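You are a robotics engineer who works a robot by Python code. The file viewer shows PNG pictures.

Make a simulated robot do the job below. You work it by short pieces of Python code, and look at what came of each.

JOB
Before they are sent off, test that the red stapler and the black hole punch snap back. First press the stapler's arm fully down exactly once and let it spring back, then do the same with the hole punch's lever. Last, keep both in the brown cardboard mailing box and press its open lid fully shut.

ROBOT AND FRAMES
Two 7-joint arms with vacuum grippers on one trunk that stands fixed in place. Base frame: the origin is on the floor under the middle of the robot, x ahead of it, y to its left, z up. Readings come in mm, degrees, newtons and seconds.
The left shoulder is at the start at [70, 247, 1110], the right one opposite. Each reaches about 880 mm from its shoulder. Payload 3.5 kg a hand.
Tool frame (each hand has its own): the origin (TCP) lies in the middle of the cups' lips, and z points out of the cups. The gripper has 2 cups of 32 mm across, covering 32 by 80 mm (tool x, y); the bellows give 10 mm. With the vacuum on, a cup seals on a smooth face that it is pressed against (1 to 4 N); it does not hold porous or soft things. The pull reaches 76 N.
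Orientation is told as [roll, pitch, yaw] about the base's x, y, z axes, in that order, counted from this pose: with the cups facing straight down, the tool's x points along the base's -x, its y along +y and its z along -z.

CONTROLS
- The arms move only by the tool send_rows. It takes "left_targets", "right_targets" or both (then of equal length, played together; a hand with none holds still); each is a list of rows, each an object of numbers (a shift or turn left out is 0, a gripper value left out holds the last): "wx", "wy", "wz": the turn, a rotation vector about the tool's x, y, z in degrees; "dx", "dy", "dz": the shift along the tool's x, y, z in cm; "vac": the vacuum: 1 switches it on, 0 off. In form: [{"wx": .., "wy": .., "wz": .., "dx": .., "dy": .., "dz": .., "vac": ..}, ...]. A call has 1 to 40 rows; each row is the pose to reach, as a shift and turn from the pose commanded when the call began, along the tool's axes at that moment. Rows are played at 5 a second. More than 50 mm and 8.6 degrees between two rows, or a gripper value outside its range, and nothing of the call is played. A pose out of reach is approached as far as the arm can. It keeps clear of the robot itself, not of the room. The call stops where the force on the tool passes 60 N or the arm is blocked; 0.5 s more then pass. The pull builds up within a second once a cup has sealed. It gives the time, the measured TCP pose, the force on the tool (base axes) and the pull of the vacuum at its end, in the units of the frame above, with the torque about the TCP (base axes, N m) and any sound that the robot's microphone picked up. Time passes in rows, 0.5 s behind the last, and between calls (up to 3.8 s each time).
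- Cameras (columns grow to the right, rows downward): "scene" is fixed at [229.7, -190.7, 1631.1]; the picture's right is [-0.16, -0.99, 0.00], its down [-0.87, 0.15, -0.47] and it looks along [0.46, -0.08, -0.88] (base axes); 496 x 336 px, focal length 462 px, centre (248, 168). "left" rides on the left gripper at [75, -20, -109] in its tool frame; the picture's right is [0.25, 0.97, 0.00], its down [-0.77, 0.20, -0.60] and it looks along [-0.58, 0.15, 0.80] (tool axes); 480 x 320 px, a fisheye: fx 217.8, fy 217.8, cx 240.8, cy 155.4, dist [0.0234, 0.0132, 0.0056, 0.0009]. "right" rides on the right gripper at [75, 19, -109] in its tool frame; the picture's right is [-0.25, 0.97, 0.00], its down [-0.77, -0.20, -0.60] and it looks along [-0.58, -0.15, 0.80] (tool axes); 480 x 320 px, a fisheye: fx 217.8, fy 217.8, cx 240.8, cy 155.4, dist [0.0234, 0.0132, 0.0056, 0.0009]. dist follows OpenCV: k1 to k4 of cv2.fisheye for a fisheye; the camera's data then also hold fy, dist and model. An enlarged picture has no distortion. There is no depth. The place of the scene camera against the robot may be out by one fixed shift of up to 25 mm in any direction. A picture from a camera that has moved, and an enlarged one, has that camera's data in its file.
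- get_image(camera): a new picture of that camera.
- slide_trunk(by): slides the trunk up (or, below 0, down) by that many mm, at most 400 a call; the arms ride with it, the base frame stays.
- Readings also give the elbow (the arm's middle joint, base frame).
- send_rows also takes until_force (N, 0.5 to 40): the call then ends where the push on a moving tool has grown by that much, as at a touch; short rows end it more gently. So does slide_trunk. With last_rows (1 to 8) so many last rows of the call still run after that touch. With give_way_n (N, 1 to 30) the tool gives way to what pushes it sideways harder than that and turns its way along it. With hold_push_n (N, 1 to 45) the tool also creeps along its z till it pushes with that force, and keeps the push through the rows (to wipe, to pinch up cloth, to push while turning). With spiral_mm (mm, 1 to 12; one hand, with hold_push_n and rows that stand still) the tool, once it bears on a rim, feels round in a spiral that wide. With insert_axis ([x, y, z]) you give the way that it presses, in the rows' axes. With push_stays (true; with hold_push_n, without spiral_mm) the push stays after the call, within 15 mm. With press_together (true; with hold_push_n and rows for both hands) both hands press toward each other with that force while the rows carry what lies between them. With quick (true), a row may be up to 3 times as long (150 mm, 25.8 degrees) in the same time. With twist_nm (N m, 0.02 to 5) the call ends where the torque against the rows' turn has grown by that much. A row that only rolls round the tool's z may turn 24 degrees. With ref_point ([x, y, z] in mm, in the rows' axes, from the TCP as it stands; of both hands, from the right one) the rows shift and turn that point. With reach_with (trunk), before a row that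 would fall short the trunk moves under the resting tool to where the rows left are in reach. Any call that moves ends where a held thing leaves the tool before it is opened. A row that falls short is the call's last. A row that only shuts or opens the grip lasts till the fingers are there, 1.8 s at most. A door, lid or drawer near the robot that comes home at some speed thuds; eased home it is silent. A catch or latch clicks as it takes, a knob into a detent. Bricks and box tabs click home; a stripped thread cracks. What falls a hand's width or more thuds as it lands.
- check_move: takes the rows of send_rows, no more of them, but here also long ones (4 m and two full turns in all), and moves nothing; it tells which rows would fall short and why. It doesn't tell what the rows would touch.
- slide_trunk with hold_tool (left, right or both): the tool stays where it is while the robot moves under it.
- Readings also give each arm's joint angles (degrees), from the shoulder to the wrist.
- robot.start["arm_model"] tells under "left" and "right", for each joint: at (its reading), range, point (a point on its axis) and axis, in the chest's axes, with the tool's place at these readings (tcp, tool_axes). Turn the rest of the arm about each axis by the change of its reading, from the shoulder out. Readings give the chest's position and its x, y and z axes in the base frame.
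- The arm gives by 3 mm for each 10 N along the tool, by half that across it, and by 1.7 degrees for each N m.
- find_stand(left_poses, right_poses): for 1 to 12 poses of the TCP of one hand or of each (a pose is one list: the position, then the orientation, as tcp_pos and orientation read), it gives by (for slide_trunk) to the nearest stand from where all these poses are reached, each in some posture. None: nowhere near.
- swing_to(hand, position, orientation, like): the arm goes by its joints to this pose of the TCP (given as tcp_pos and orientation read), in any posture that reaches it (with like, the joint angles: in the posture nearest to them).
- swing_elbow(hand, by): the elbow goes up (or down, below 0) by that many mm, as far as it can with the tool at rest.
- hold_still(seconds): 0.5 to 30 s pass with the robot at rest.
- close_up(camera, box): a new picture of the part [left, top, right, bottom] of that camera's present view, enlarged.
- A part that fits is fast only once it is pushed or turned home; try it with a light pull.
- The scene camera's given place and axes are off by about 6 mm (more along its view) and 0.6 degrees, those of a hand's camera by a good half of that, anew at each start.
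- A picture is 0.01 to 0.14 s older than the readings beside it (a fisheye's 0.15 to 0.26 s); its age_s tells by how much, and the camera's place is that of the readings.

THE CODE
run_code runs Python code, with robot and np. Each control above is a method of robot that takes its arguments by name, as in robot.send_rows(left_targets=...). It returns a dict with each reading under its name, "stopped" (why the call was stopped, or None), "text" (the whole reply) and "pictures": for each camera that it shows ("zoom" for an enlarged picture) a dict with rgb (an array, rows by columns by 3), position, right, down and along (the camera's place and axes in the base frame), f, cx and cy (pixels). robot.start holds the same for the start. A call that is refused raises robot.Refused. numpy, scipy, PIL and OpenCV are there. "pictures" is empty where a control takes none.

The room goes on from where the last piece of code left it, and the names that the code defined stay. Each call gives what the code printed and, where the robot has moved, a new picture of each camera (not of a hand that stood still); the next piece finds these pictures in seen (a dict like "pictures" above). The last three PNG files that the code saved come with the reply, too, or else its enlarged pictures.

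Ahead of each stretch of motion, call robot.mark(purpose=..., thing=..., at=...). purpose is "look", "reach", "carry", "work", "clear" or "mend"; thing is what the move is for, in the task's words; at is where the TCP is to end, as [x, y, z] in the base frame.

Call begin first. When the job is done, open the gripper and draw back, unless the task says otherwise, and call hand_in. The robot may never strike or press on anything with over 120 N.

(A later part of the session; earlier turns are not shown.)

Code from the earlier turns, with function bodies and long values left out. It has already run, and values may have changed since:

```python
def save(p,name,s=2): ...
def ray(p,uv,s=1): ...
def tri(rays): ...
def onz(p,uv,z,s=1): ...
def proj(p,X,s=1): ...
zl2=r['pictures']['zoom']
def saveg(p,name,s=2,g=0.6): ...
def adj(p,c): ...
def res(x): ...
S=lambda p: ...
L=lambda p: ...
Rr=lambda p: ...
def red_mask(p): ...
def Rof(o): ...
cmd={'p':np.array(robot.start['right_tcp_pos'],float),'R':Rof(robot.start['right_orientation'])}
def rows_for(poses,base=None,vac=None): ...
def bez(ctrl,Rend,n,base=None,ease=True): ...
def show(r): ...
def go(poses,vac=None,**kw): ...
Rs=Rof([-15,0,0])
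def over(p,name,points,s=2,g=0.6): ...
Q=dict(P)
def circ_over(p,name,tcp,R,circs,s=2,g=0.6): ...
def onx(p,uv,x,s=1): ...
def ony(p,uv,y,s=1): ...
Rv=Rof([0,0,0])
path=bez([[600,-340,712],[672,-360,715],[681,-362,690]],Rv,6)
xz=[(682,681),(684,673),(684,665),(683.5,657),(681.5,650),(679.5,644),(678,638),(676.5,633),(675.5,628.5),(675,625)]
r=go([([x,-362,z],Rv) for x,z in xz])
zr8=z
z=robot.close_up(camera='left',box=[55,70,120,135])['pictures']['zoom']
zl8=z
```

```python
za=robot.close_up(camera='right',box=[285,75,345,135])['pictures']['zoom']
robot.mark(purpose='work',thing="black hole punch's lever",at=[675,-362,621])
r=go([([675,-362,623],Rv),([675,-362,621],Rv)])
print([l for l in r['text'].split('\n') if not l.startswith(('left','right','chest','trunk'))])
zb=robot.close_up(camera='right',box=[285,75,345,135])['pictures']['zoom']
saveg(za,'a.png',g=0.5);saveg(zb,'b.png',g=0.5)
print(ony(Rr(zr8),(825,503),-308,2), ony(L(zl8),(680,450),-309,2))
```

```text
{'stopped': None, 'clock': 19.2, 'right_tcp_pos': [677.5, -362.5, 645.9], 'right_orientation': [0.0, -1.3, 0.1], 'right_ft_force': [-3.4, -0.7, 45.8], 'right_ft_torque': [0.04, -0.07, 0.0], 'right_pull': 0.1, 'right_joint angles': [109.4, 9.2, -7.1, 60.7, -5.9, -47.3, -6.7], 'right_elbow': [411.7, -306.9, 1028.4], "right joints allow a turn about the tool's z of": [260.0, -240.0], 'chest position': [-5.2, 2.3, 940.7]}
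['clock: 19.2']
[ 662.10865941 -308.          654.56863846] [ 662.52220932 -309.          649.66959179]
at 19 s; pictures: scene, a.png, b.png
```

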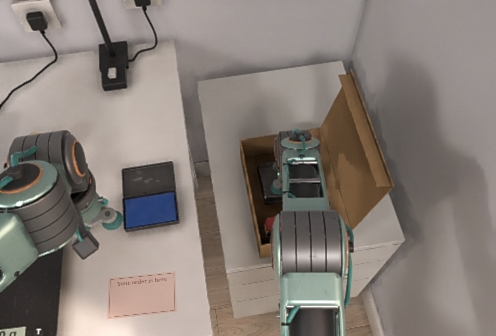

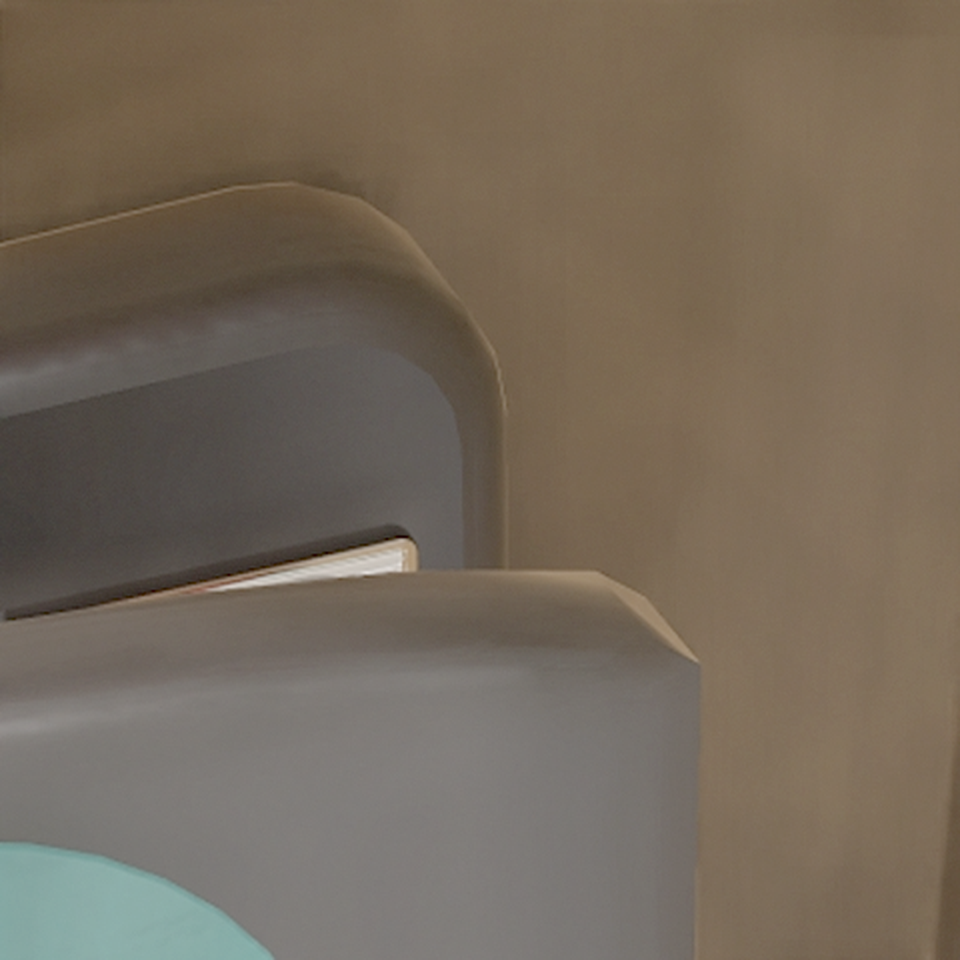

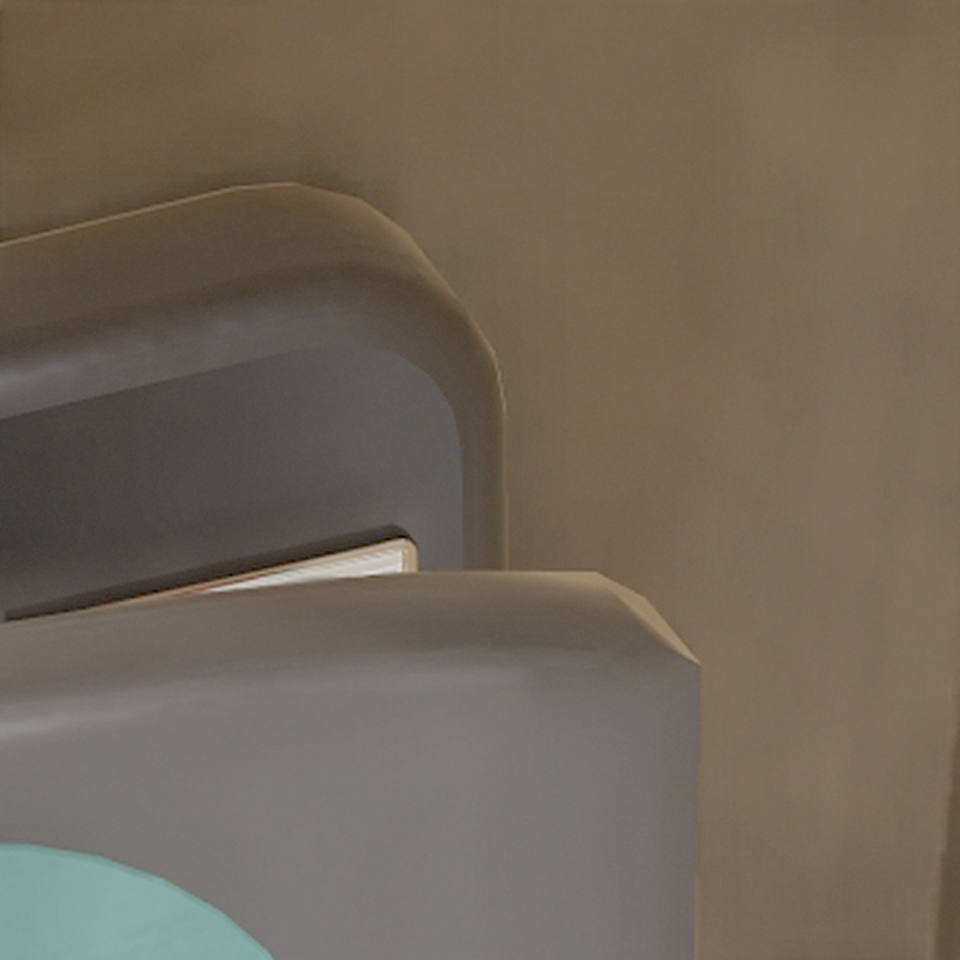

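```python
up=[([675.5,-362,632],Rv),([676.5,-362,645],Rv),([681,-362,658],Rv),([684,-362,671],Rv),([683,-363,690],Rv)]
over_lid=[([679,-365,722],Rv),([673,-369,764],Rv),([666,-376,808],Rv),([659,-388,852],Rv),([652,-408,892],Rv),([646,-442,914],Rv),([642,-484,918],Rv),([640,-524,916],Rv),([640,-553,909],Rv),([640,-564,896],Rv),([640,-564,876],Rv),([640,-561,860],Rv)]
c=robot.check_move(right_targets=rows_for(up+over_lid));print(c['text'])
if 'every row' in c['text']:
    robot.mark(purpose='clear',thing="black hole punch's lever",at=[683,-363,690])
    r=go(up); print([l for l in r['text'].split('\n') if l.startswith('heard')])
    if r['stopped'] is None:
        robot.mark(purpose='reach',thing="mailing box's open lid",at=[640,-561,860])
        r=go(over_lid); print([l for l in r['text'].split('\n') if l.startswith('heard')])
z=robot.close_up(camera='scene',box=[220,60,420,280])['pictures']['zoom']; over(S(z),'a.png',Q)
z=robot.close_up(camera='left',box=[40,25,140,135])['pictures']['zoom']; over(L(z),'b.png',Q)
```

```text
every row is in reach
{'stopped': None, 'clock': 20.7, 'right_tcp_pos': [685.2, -363.2, 690.7], 'right_orientation': [0.3, -0.3, 0.1], 'right_ft_force': [-0.7, -0.7, -0.1], 'right_ft_torque': [0.02, -0.02, -0.01], 'right_pull': 0.0, 'right_joint angles': [114.3, 8.8, -7.6, 61.0, -5.8, -52.7, -6.6], 'right_elbow': [402.8, -305.3, 1057.6], "right joints allow a turn about the tool's z of": [250.0, -230.0], 'chest position': [-0.3, -1.2, 940.3]}
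[]
{'stopped': None, 'clock': 23.7, 'right_tcp_pos': [640.5, -560.6, 860.8], 'right_orientation': [0.3, -0.2, 0.2], 'right_ft_force': [-0.2, 0.1, 0.3], 'right_ft_torque': [-0.01, -0.04, -0.02], 'right_pull': 0.0, 'right_joint angles': [125.3, 24.5, -19.2, 45.7, -11.0, -75.7, -20.1], 'right_elbow': [349.1, -404.6, 1103.7], "right joints allow a turn about the tool's z of": [250.0, -190.0], 'chest position': [-0.1, -1.5, 940.4]}
[]
at 24 s; pictures: scene, right, left, a.png, b.png
```

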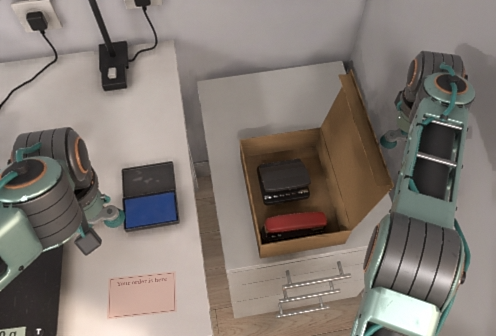

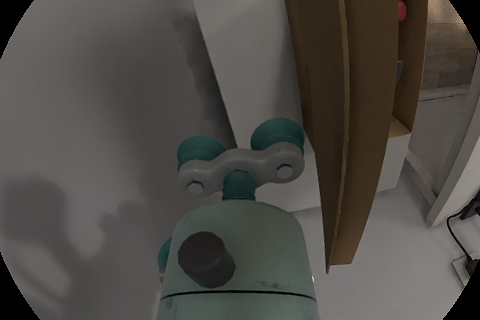

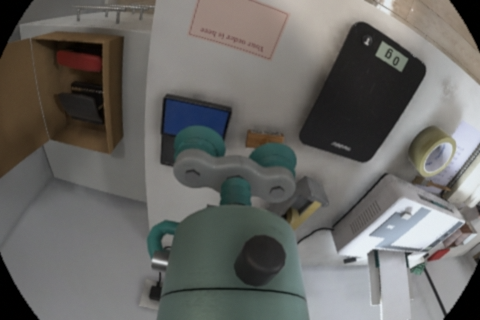

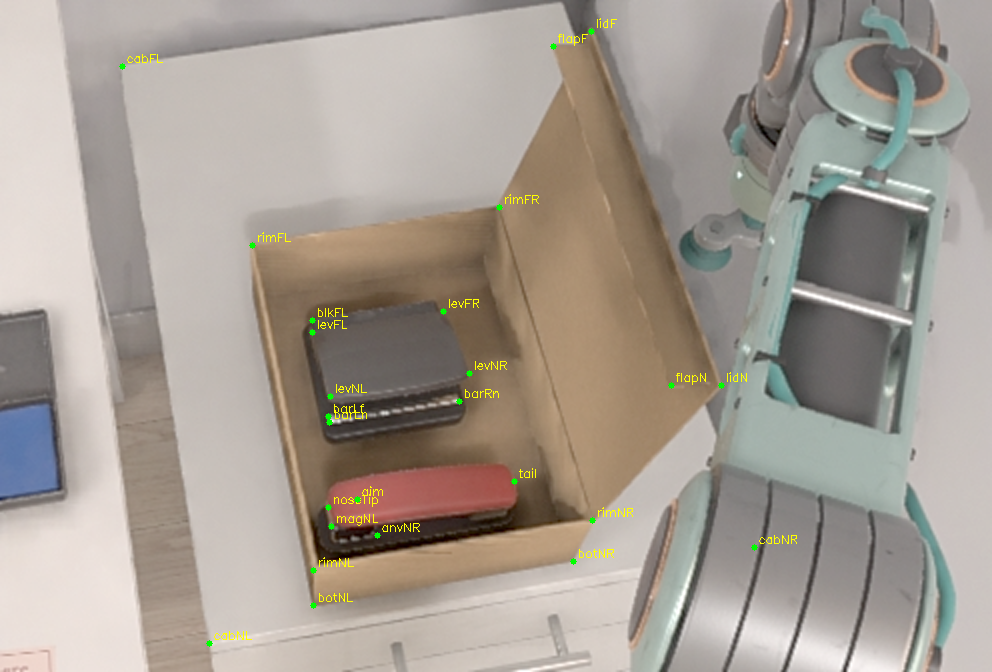

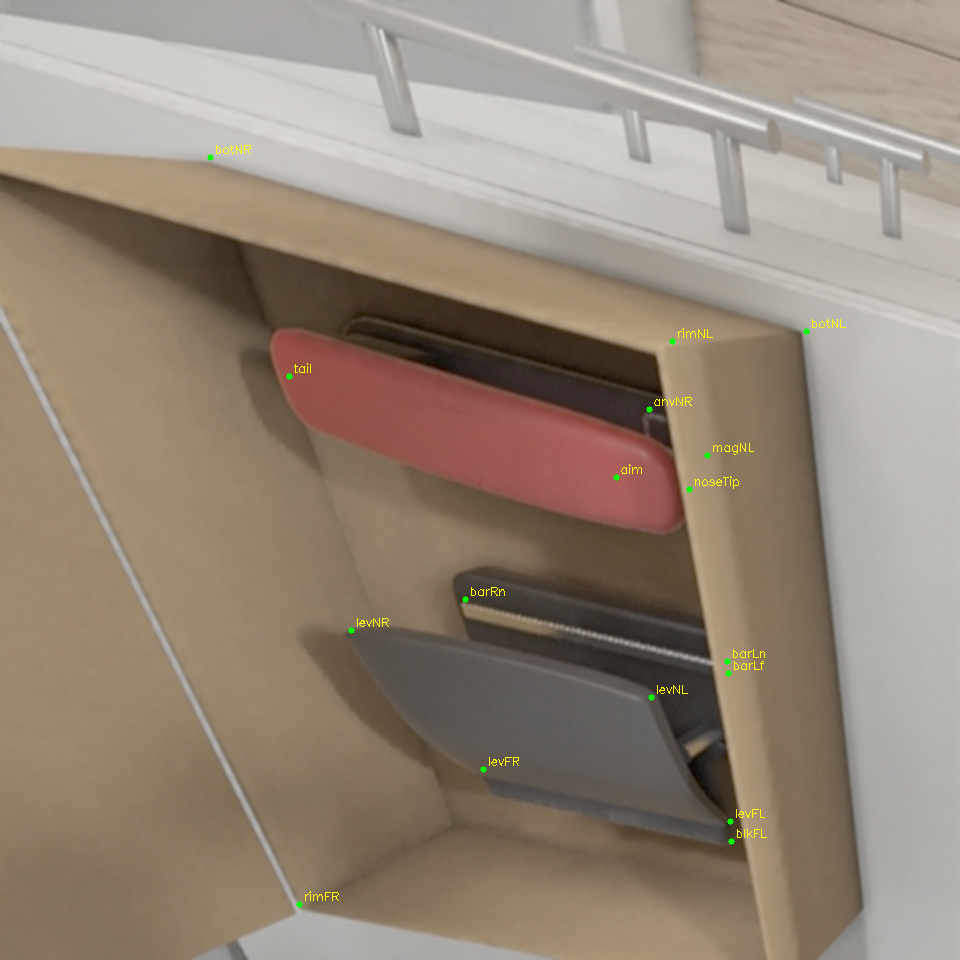

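```python
H=np.array([-470.5,681.0])
def lidpose(th,rad=186,x=640):
    t=np.radians(th); E=H+rad*np.array([np.cos(t),np.sin(t)])+3*np.array([-np.sin(t),np.cos(t)])
    return ([x,E[0]-40,E[1]],Rv)
ths=[102,99,95,90,84,77,70,63,56,50]
path=[lidpose(t,x=640) for t in ths]
c=robot.check_move(right_targets=rows_for(path));print(c['text'])
robot.mark(purpose='work',thing="mailing box's open lid",at=[float(v) for v in path[-1][0]])
r=go(path); print([l for l in r['text'].split('\n') if l.startswith('heard')])
z=robot.close_up(camera='scene',box=[220,60,420,280])['pictures']['zoom']; over(S(z),'a.png',Q); zs9=z
z=robot.close_up(camera='left',box=[10,15,150,185])['pictures']['zoom']; over(L(z),'b.png',Q); zl9=z
```

```text
every row is in reach
{'stopped': None, 'clock': 26.1, 'right_tcp_pos': [639.9, -393.5, 825.2], 'right_orientation': [0.2, -0.2, 0.2], 'right_ft_force': [0.2, 0.5, -0.3], 'right_ft_torque': [-0.03, -0.01, -0.01], 'right_pull': 0.1, 'right_joint angles': [133.0, 9.4, -13.3, 72.9, -7.1, -59.1, -10.0], 'right_elbow': [346.4, -313.4, 1156.1], "right joints allow a turn about the tool's z of": [240.0, -210.0], 'chest position': [-0.1, -1.1, 940.4]}
[]
at 26 s; pictures: scene, right, a.png, b.png
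```

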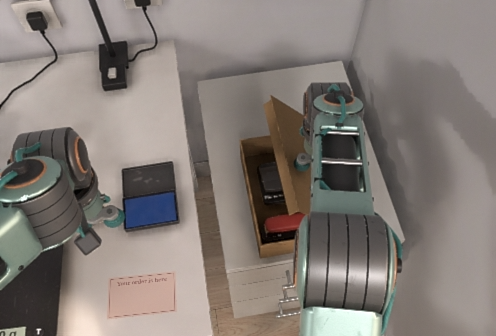

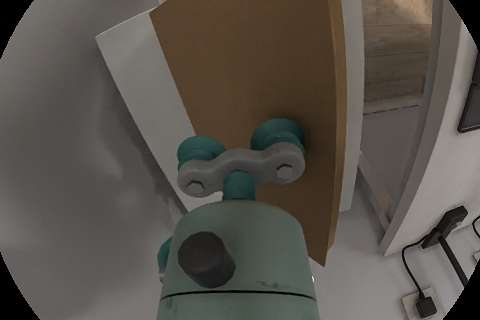

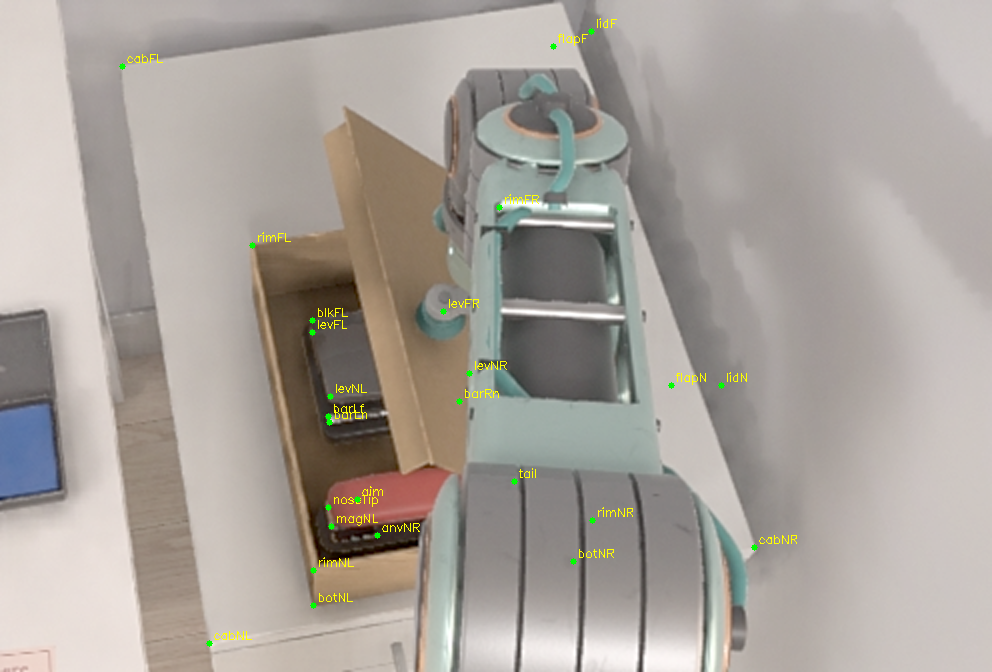

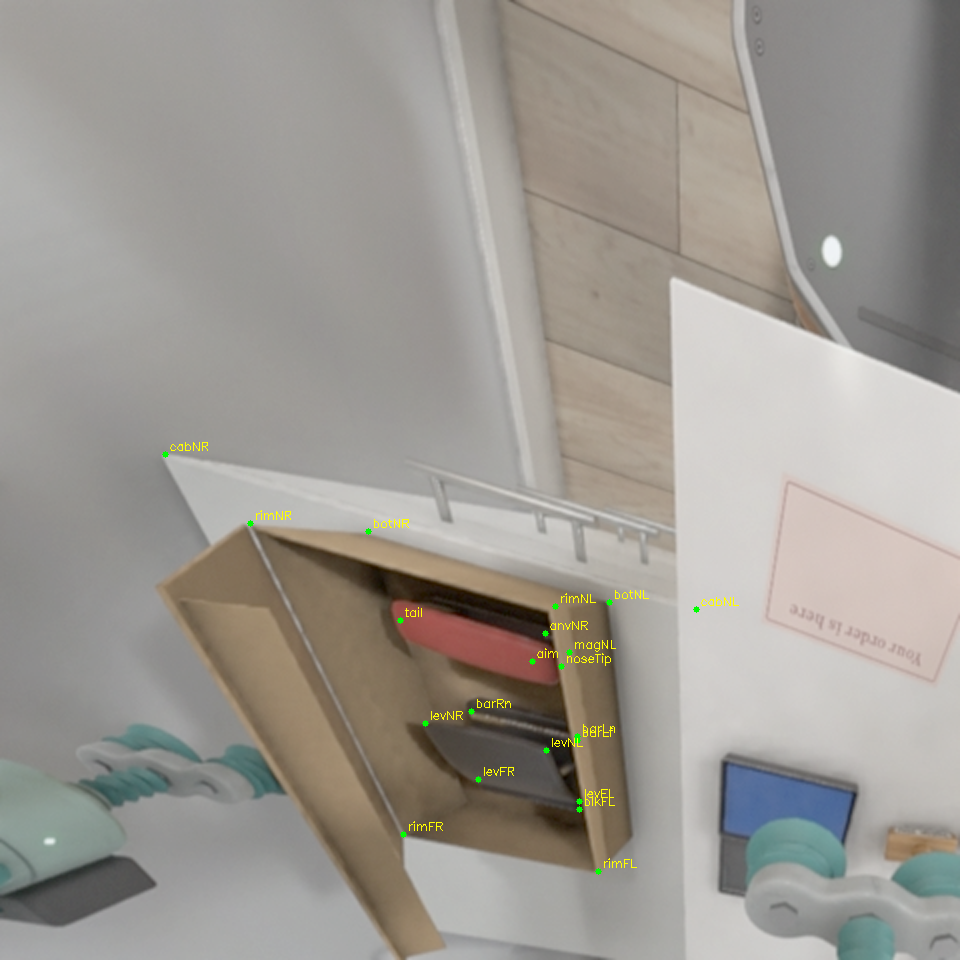

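```python
ths=[46,40,33,26,20,15,11]
path=[lidpose(t,x=np.interp(t,[11,50],[660,640])) for t in ths]
robot.mark(purpose='work',thing="mailing box's lid",at=[660,-324.5,668])
r=go(path); print([l for l in r['text'].split('\n') if l.startswith('heard')])
z=robot.close_up(camera='left',box=[10,15,150,185])['pictures']['zoom']; over(L(z),'c.png',Q)
if r['stopped'] is None and np.linalg.norm(r['right_ft_force'])<5:
    path=[lidpose(t,x=660) for t in (9.5,8,6.5,5,3.5,2,0.5)]+[([660,-324.5,zz],Rv) for zz in (681,677,674,671,668.5,666,664)]
    r=go(path,until_force=24); print([l for l in r['text'].split('\n') if l.startswith('heard')])
z=robot.close_up(camera='scene',box=[220,110,380,280])['pictures']['zoom']; over(S(z),'a.png',{k:Q[k] for k in Q if k[:3] in('rim','bot')}); zs10=z
z=robot.close_up(camera='left',box=[20,20,140,165])['pictures']['zoom']; saveg(z,'b.png'); zl10=z
```

```text
{'stopped': None, 'clock': 28.1, 'right_tcp_pos': [661.0, -328.2, 717.6], 'right_orientation': [0.3, -0.2, 0.1], 'right_ft_force': [-0.4, -0.1, -0.4], 'right_ft_torque': [-0.03, 0.02, -0.02], 'right_pull': 0.0, 'right_joint angles': [121.7, 5.5, -7.1, 71.8, -5.1, -49.4, -4.7], 'right_elbow': [389.6, -284.5, 1099.3], "right joints allow a turn about the tool's z of": [230.0, -220.0], 'chest position': [-0.3, -1.3, 940.4]}
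[]
{'stopped': "stopped in row 14 (right hand): the force on the tool changed by as much as was asked; the commanded pose now lies on the row's line, as far along as the tool got", 'clock': 31.6, 'right_tcp_pos': [663.3, -324.8, 678.5], 'right_orientation': [0.1, -0.7, 0.1], 'right_ft_force': [1.4, 0.2, 6.1], 'right_ft_torque': [0.01, 0.05, 0.06], 'right_pull': 0.1, 'right_joint angles': [117.1, 5.6, -6.4, 70.4, -5.0, -45.9, -4.5], 'right_elbow': [399.4, -284.2, 1073.8], "right joints allow a turn about the tool's z of": [240.0, -220.0], 'chest position': [-0.8, -0.9, 940.2]}
['heard: click']
at 32 s; pictures: scene, right, c.png, a.png, b.png
```

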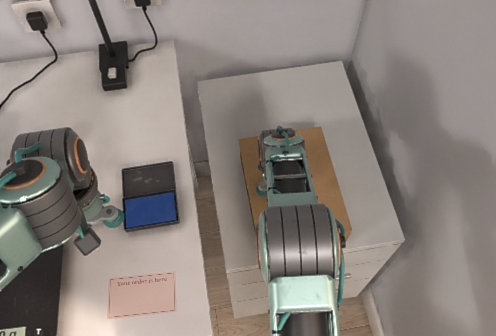

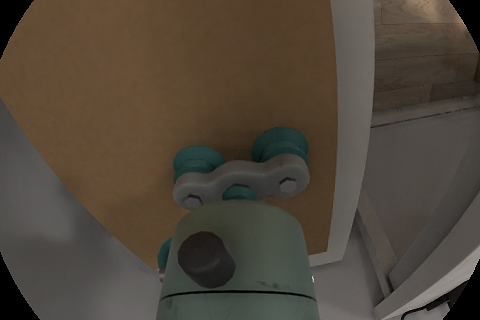

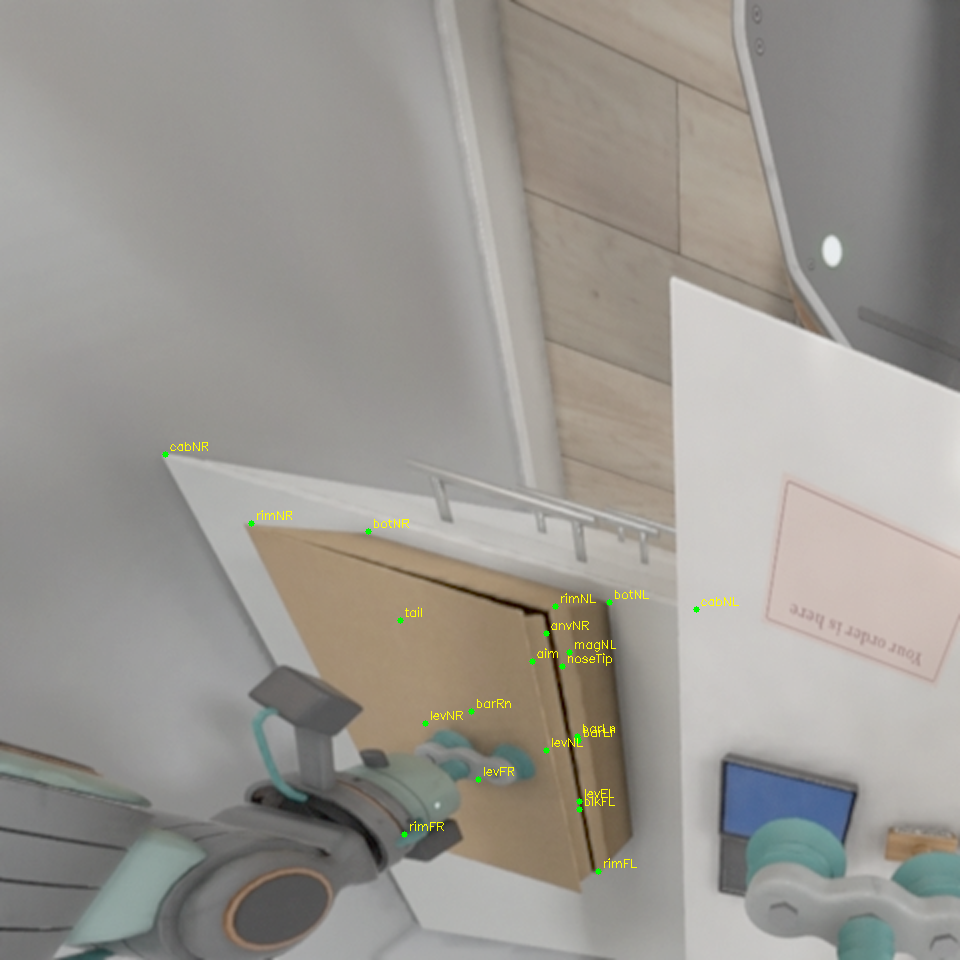

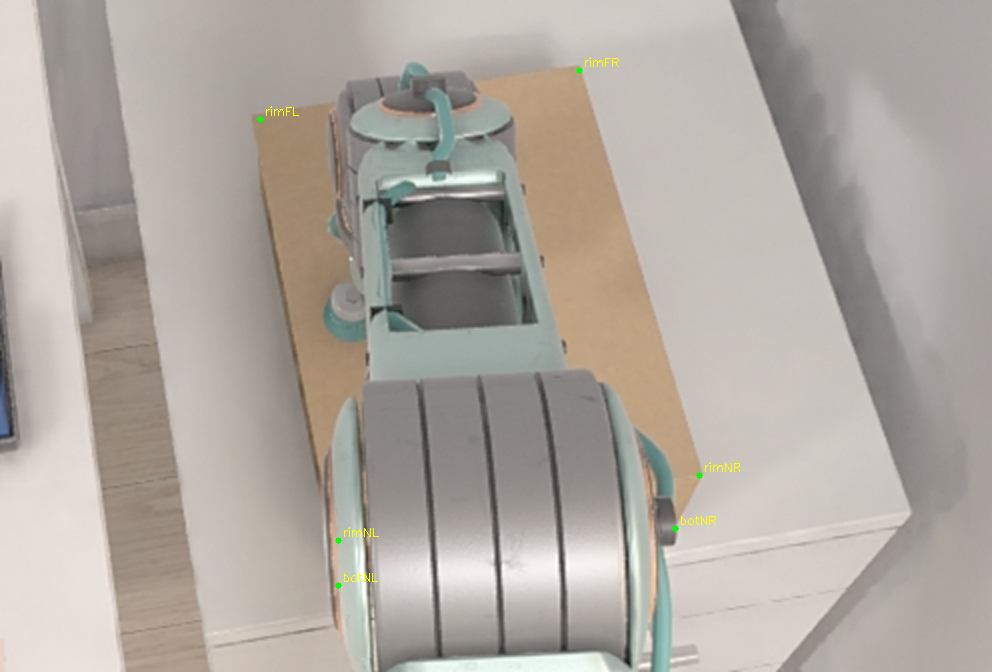

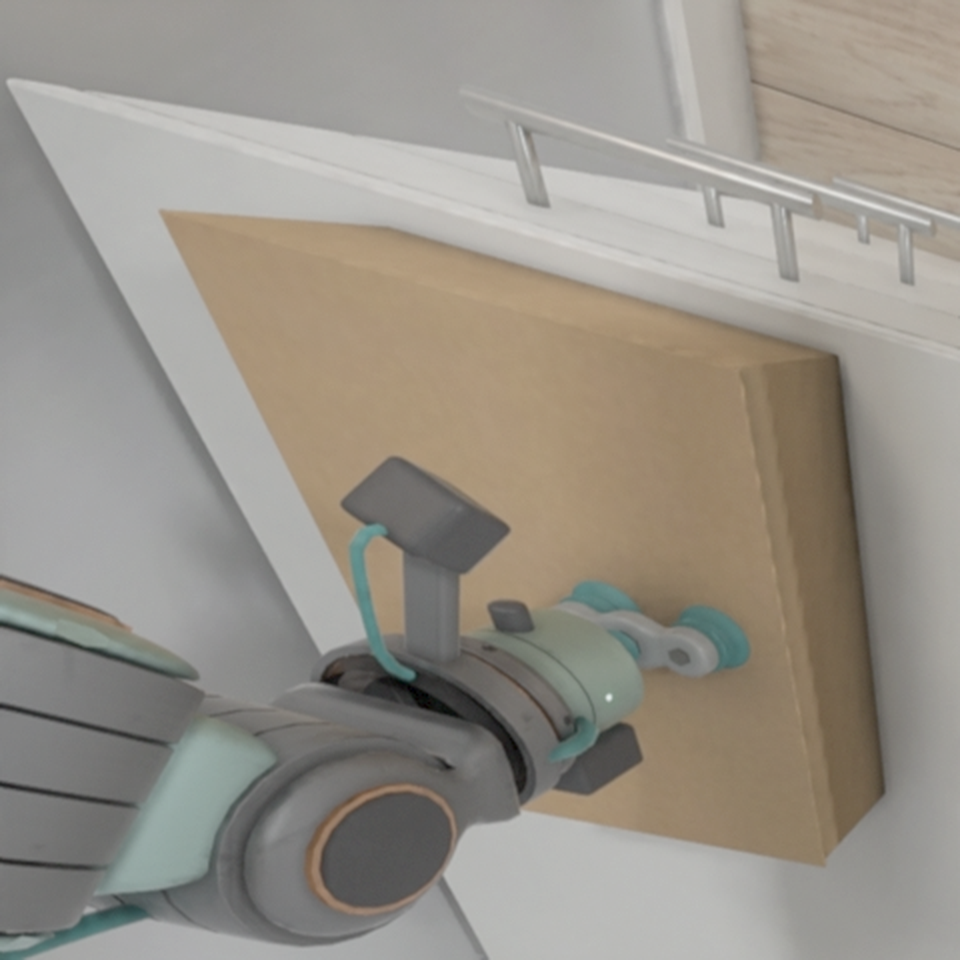

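```python
robot.mark(purpose='clear',thing="mailing box's lid",at=[520,-410,830])
r=go(bez([[663,-325,770],[600,-360,820],[520,-410,830]],Rv,9),vac=0); print([l for l in r['text'].split('\n') if l.startswith('heard')])
z=robot.close_up(camera='scene',box=[220,110,380,280])['pictures']['zoom']; over(S(z),'a.png',{k:Q[k] for k in Q if k[:3] in('rim','bot')})
z=robot.close_up(camera='left',box=[20,20,140,165])['pictures']['zoom']; saveg(z,'b.png')
z=robot.close_up(camera='right',box=[150,60,400,260])['pictures']['zoom']; saveg(z,'c.png')
```

```text
{'stopped': None, 'clock': 34.0, 'right_tcp_pos': [517.9, -409.1, 827.0], 'right_orientation': [0.1, 0.2, -0.3], 'right_ft_force': [0.2, -0.8, 0.6], 'right_ft_torque': [0.0, 0.02, 0.01], 'right_pull': 0.1, 'right_joint angles': [148.4, 7.7, -20.9, 101.9, -6.7, -46.1, -16.6], 'right_elbow': [277.7, -304.5, 1224.7], "right joints allow a turn about the tool's z of": [220.0, -180.0], 'chest position': [-0.1, -1.4, 940.4]}
[]
at 34 s; pictures: scene, right, a.png, b.png, c.png
```

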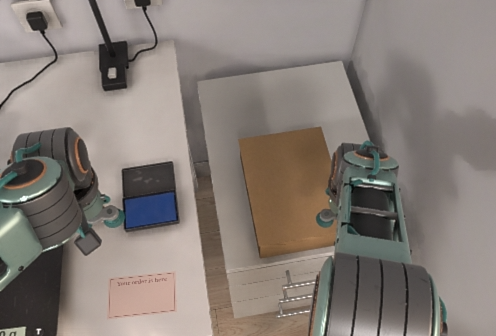

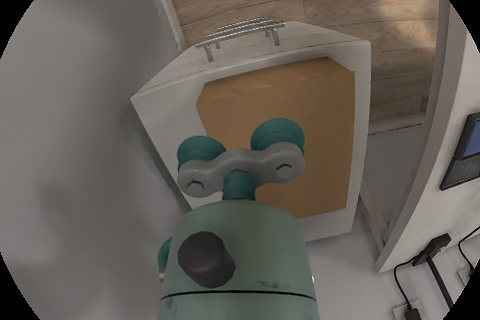

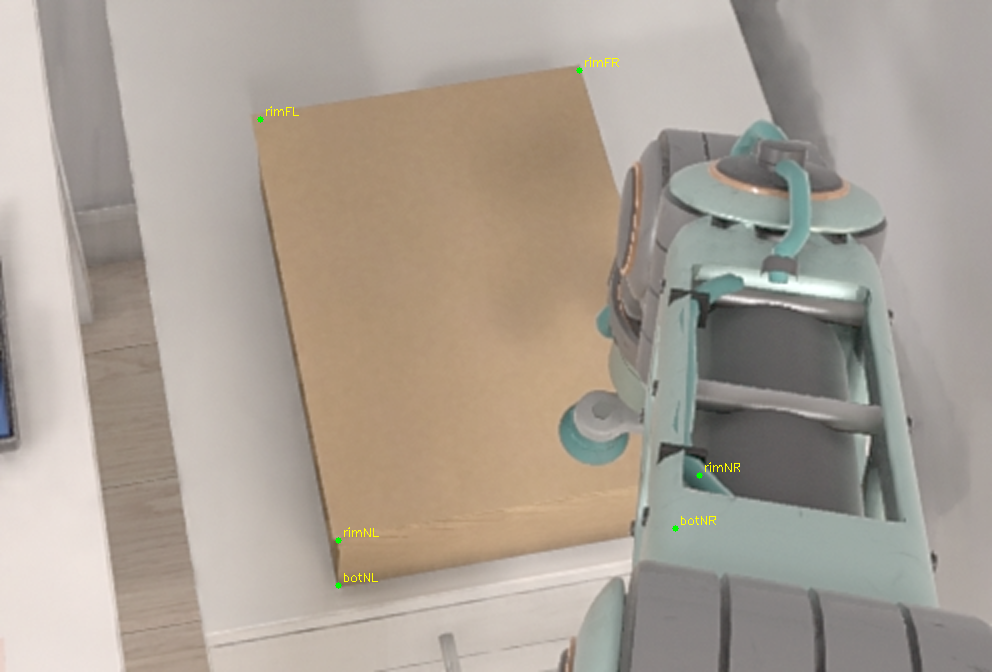

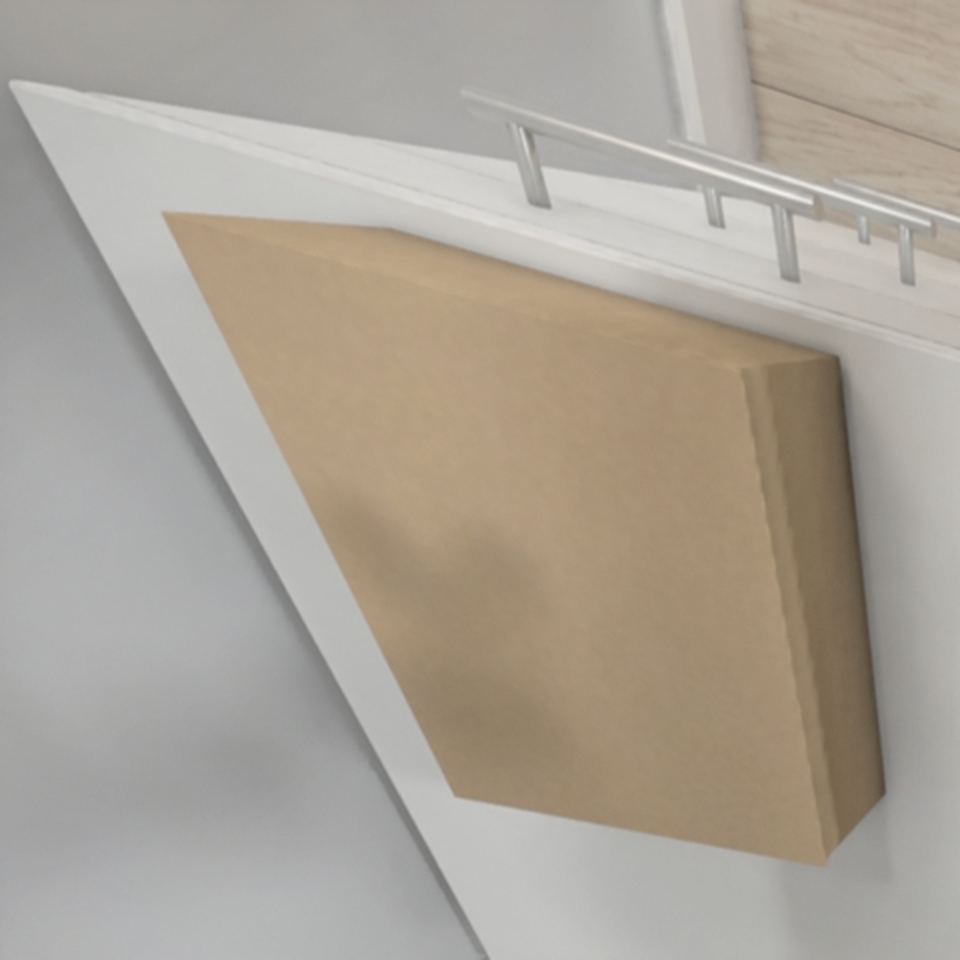

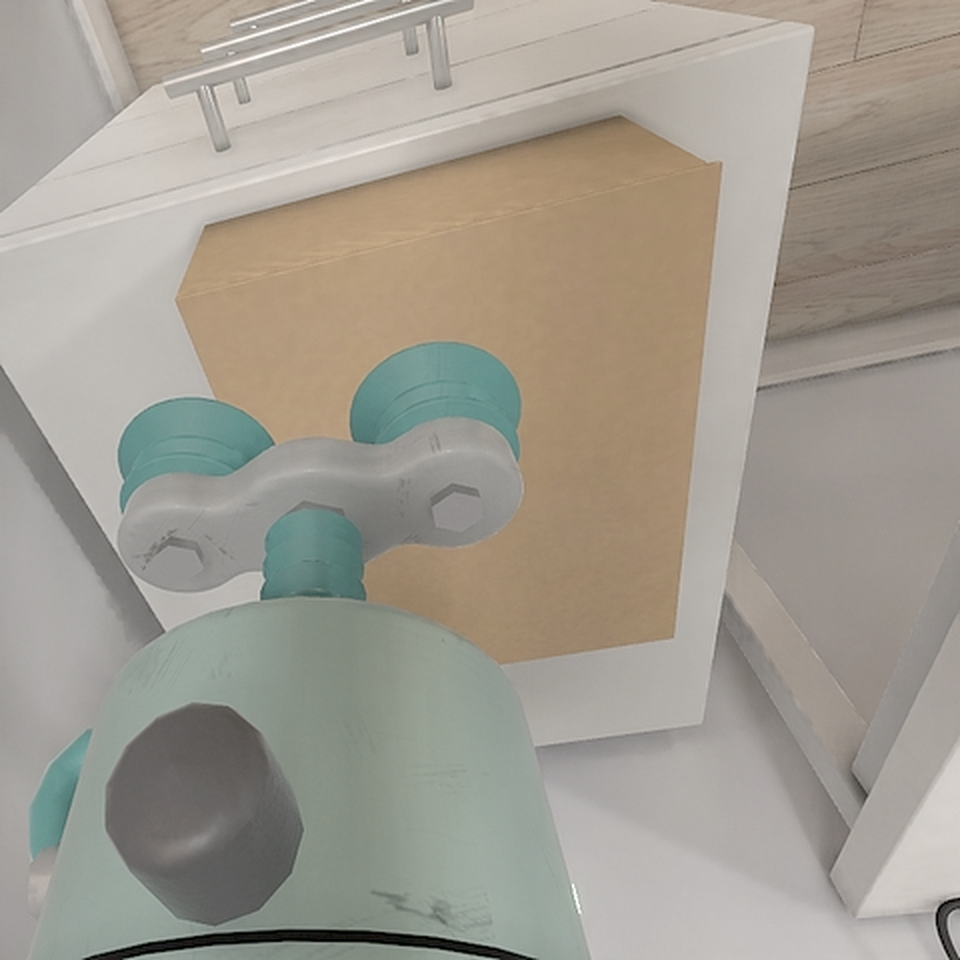

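Request:
hand_in()

```text
Handed in.
```

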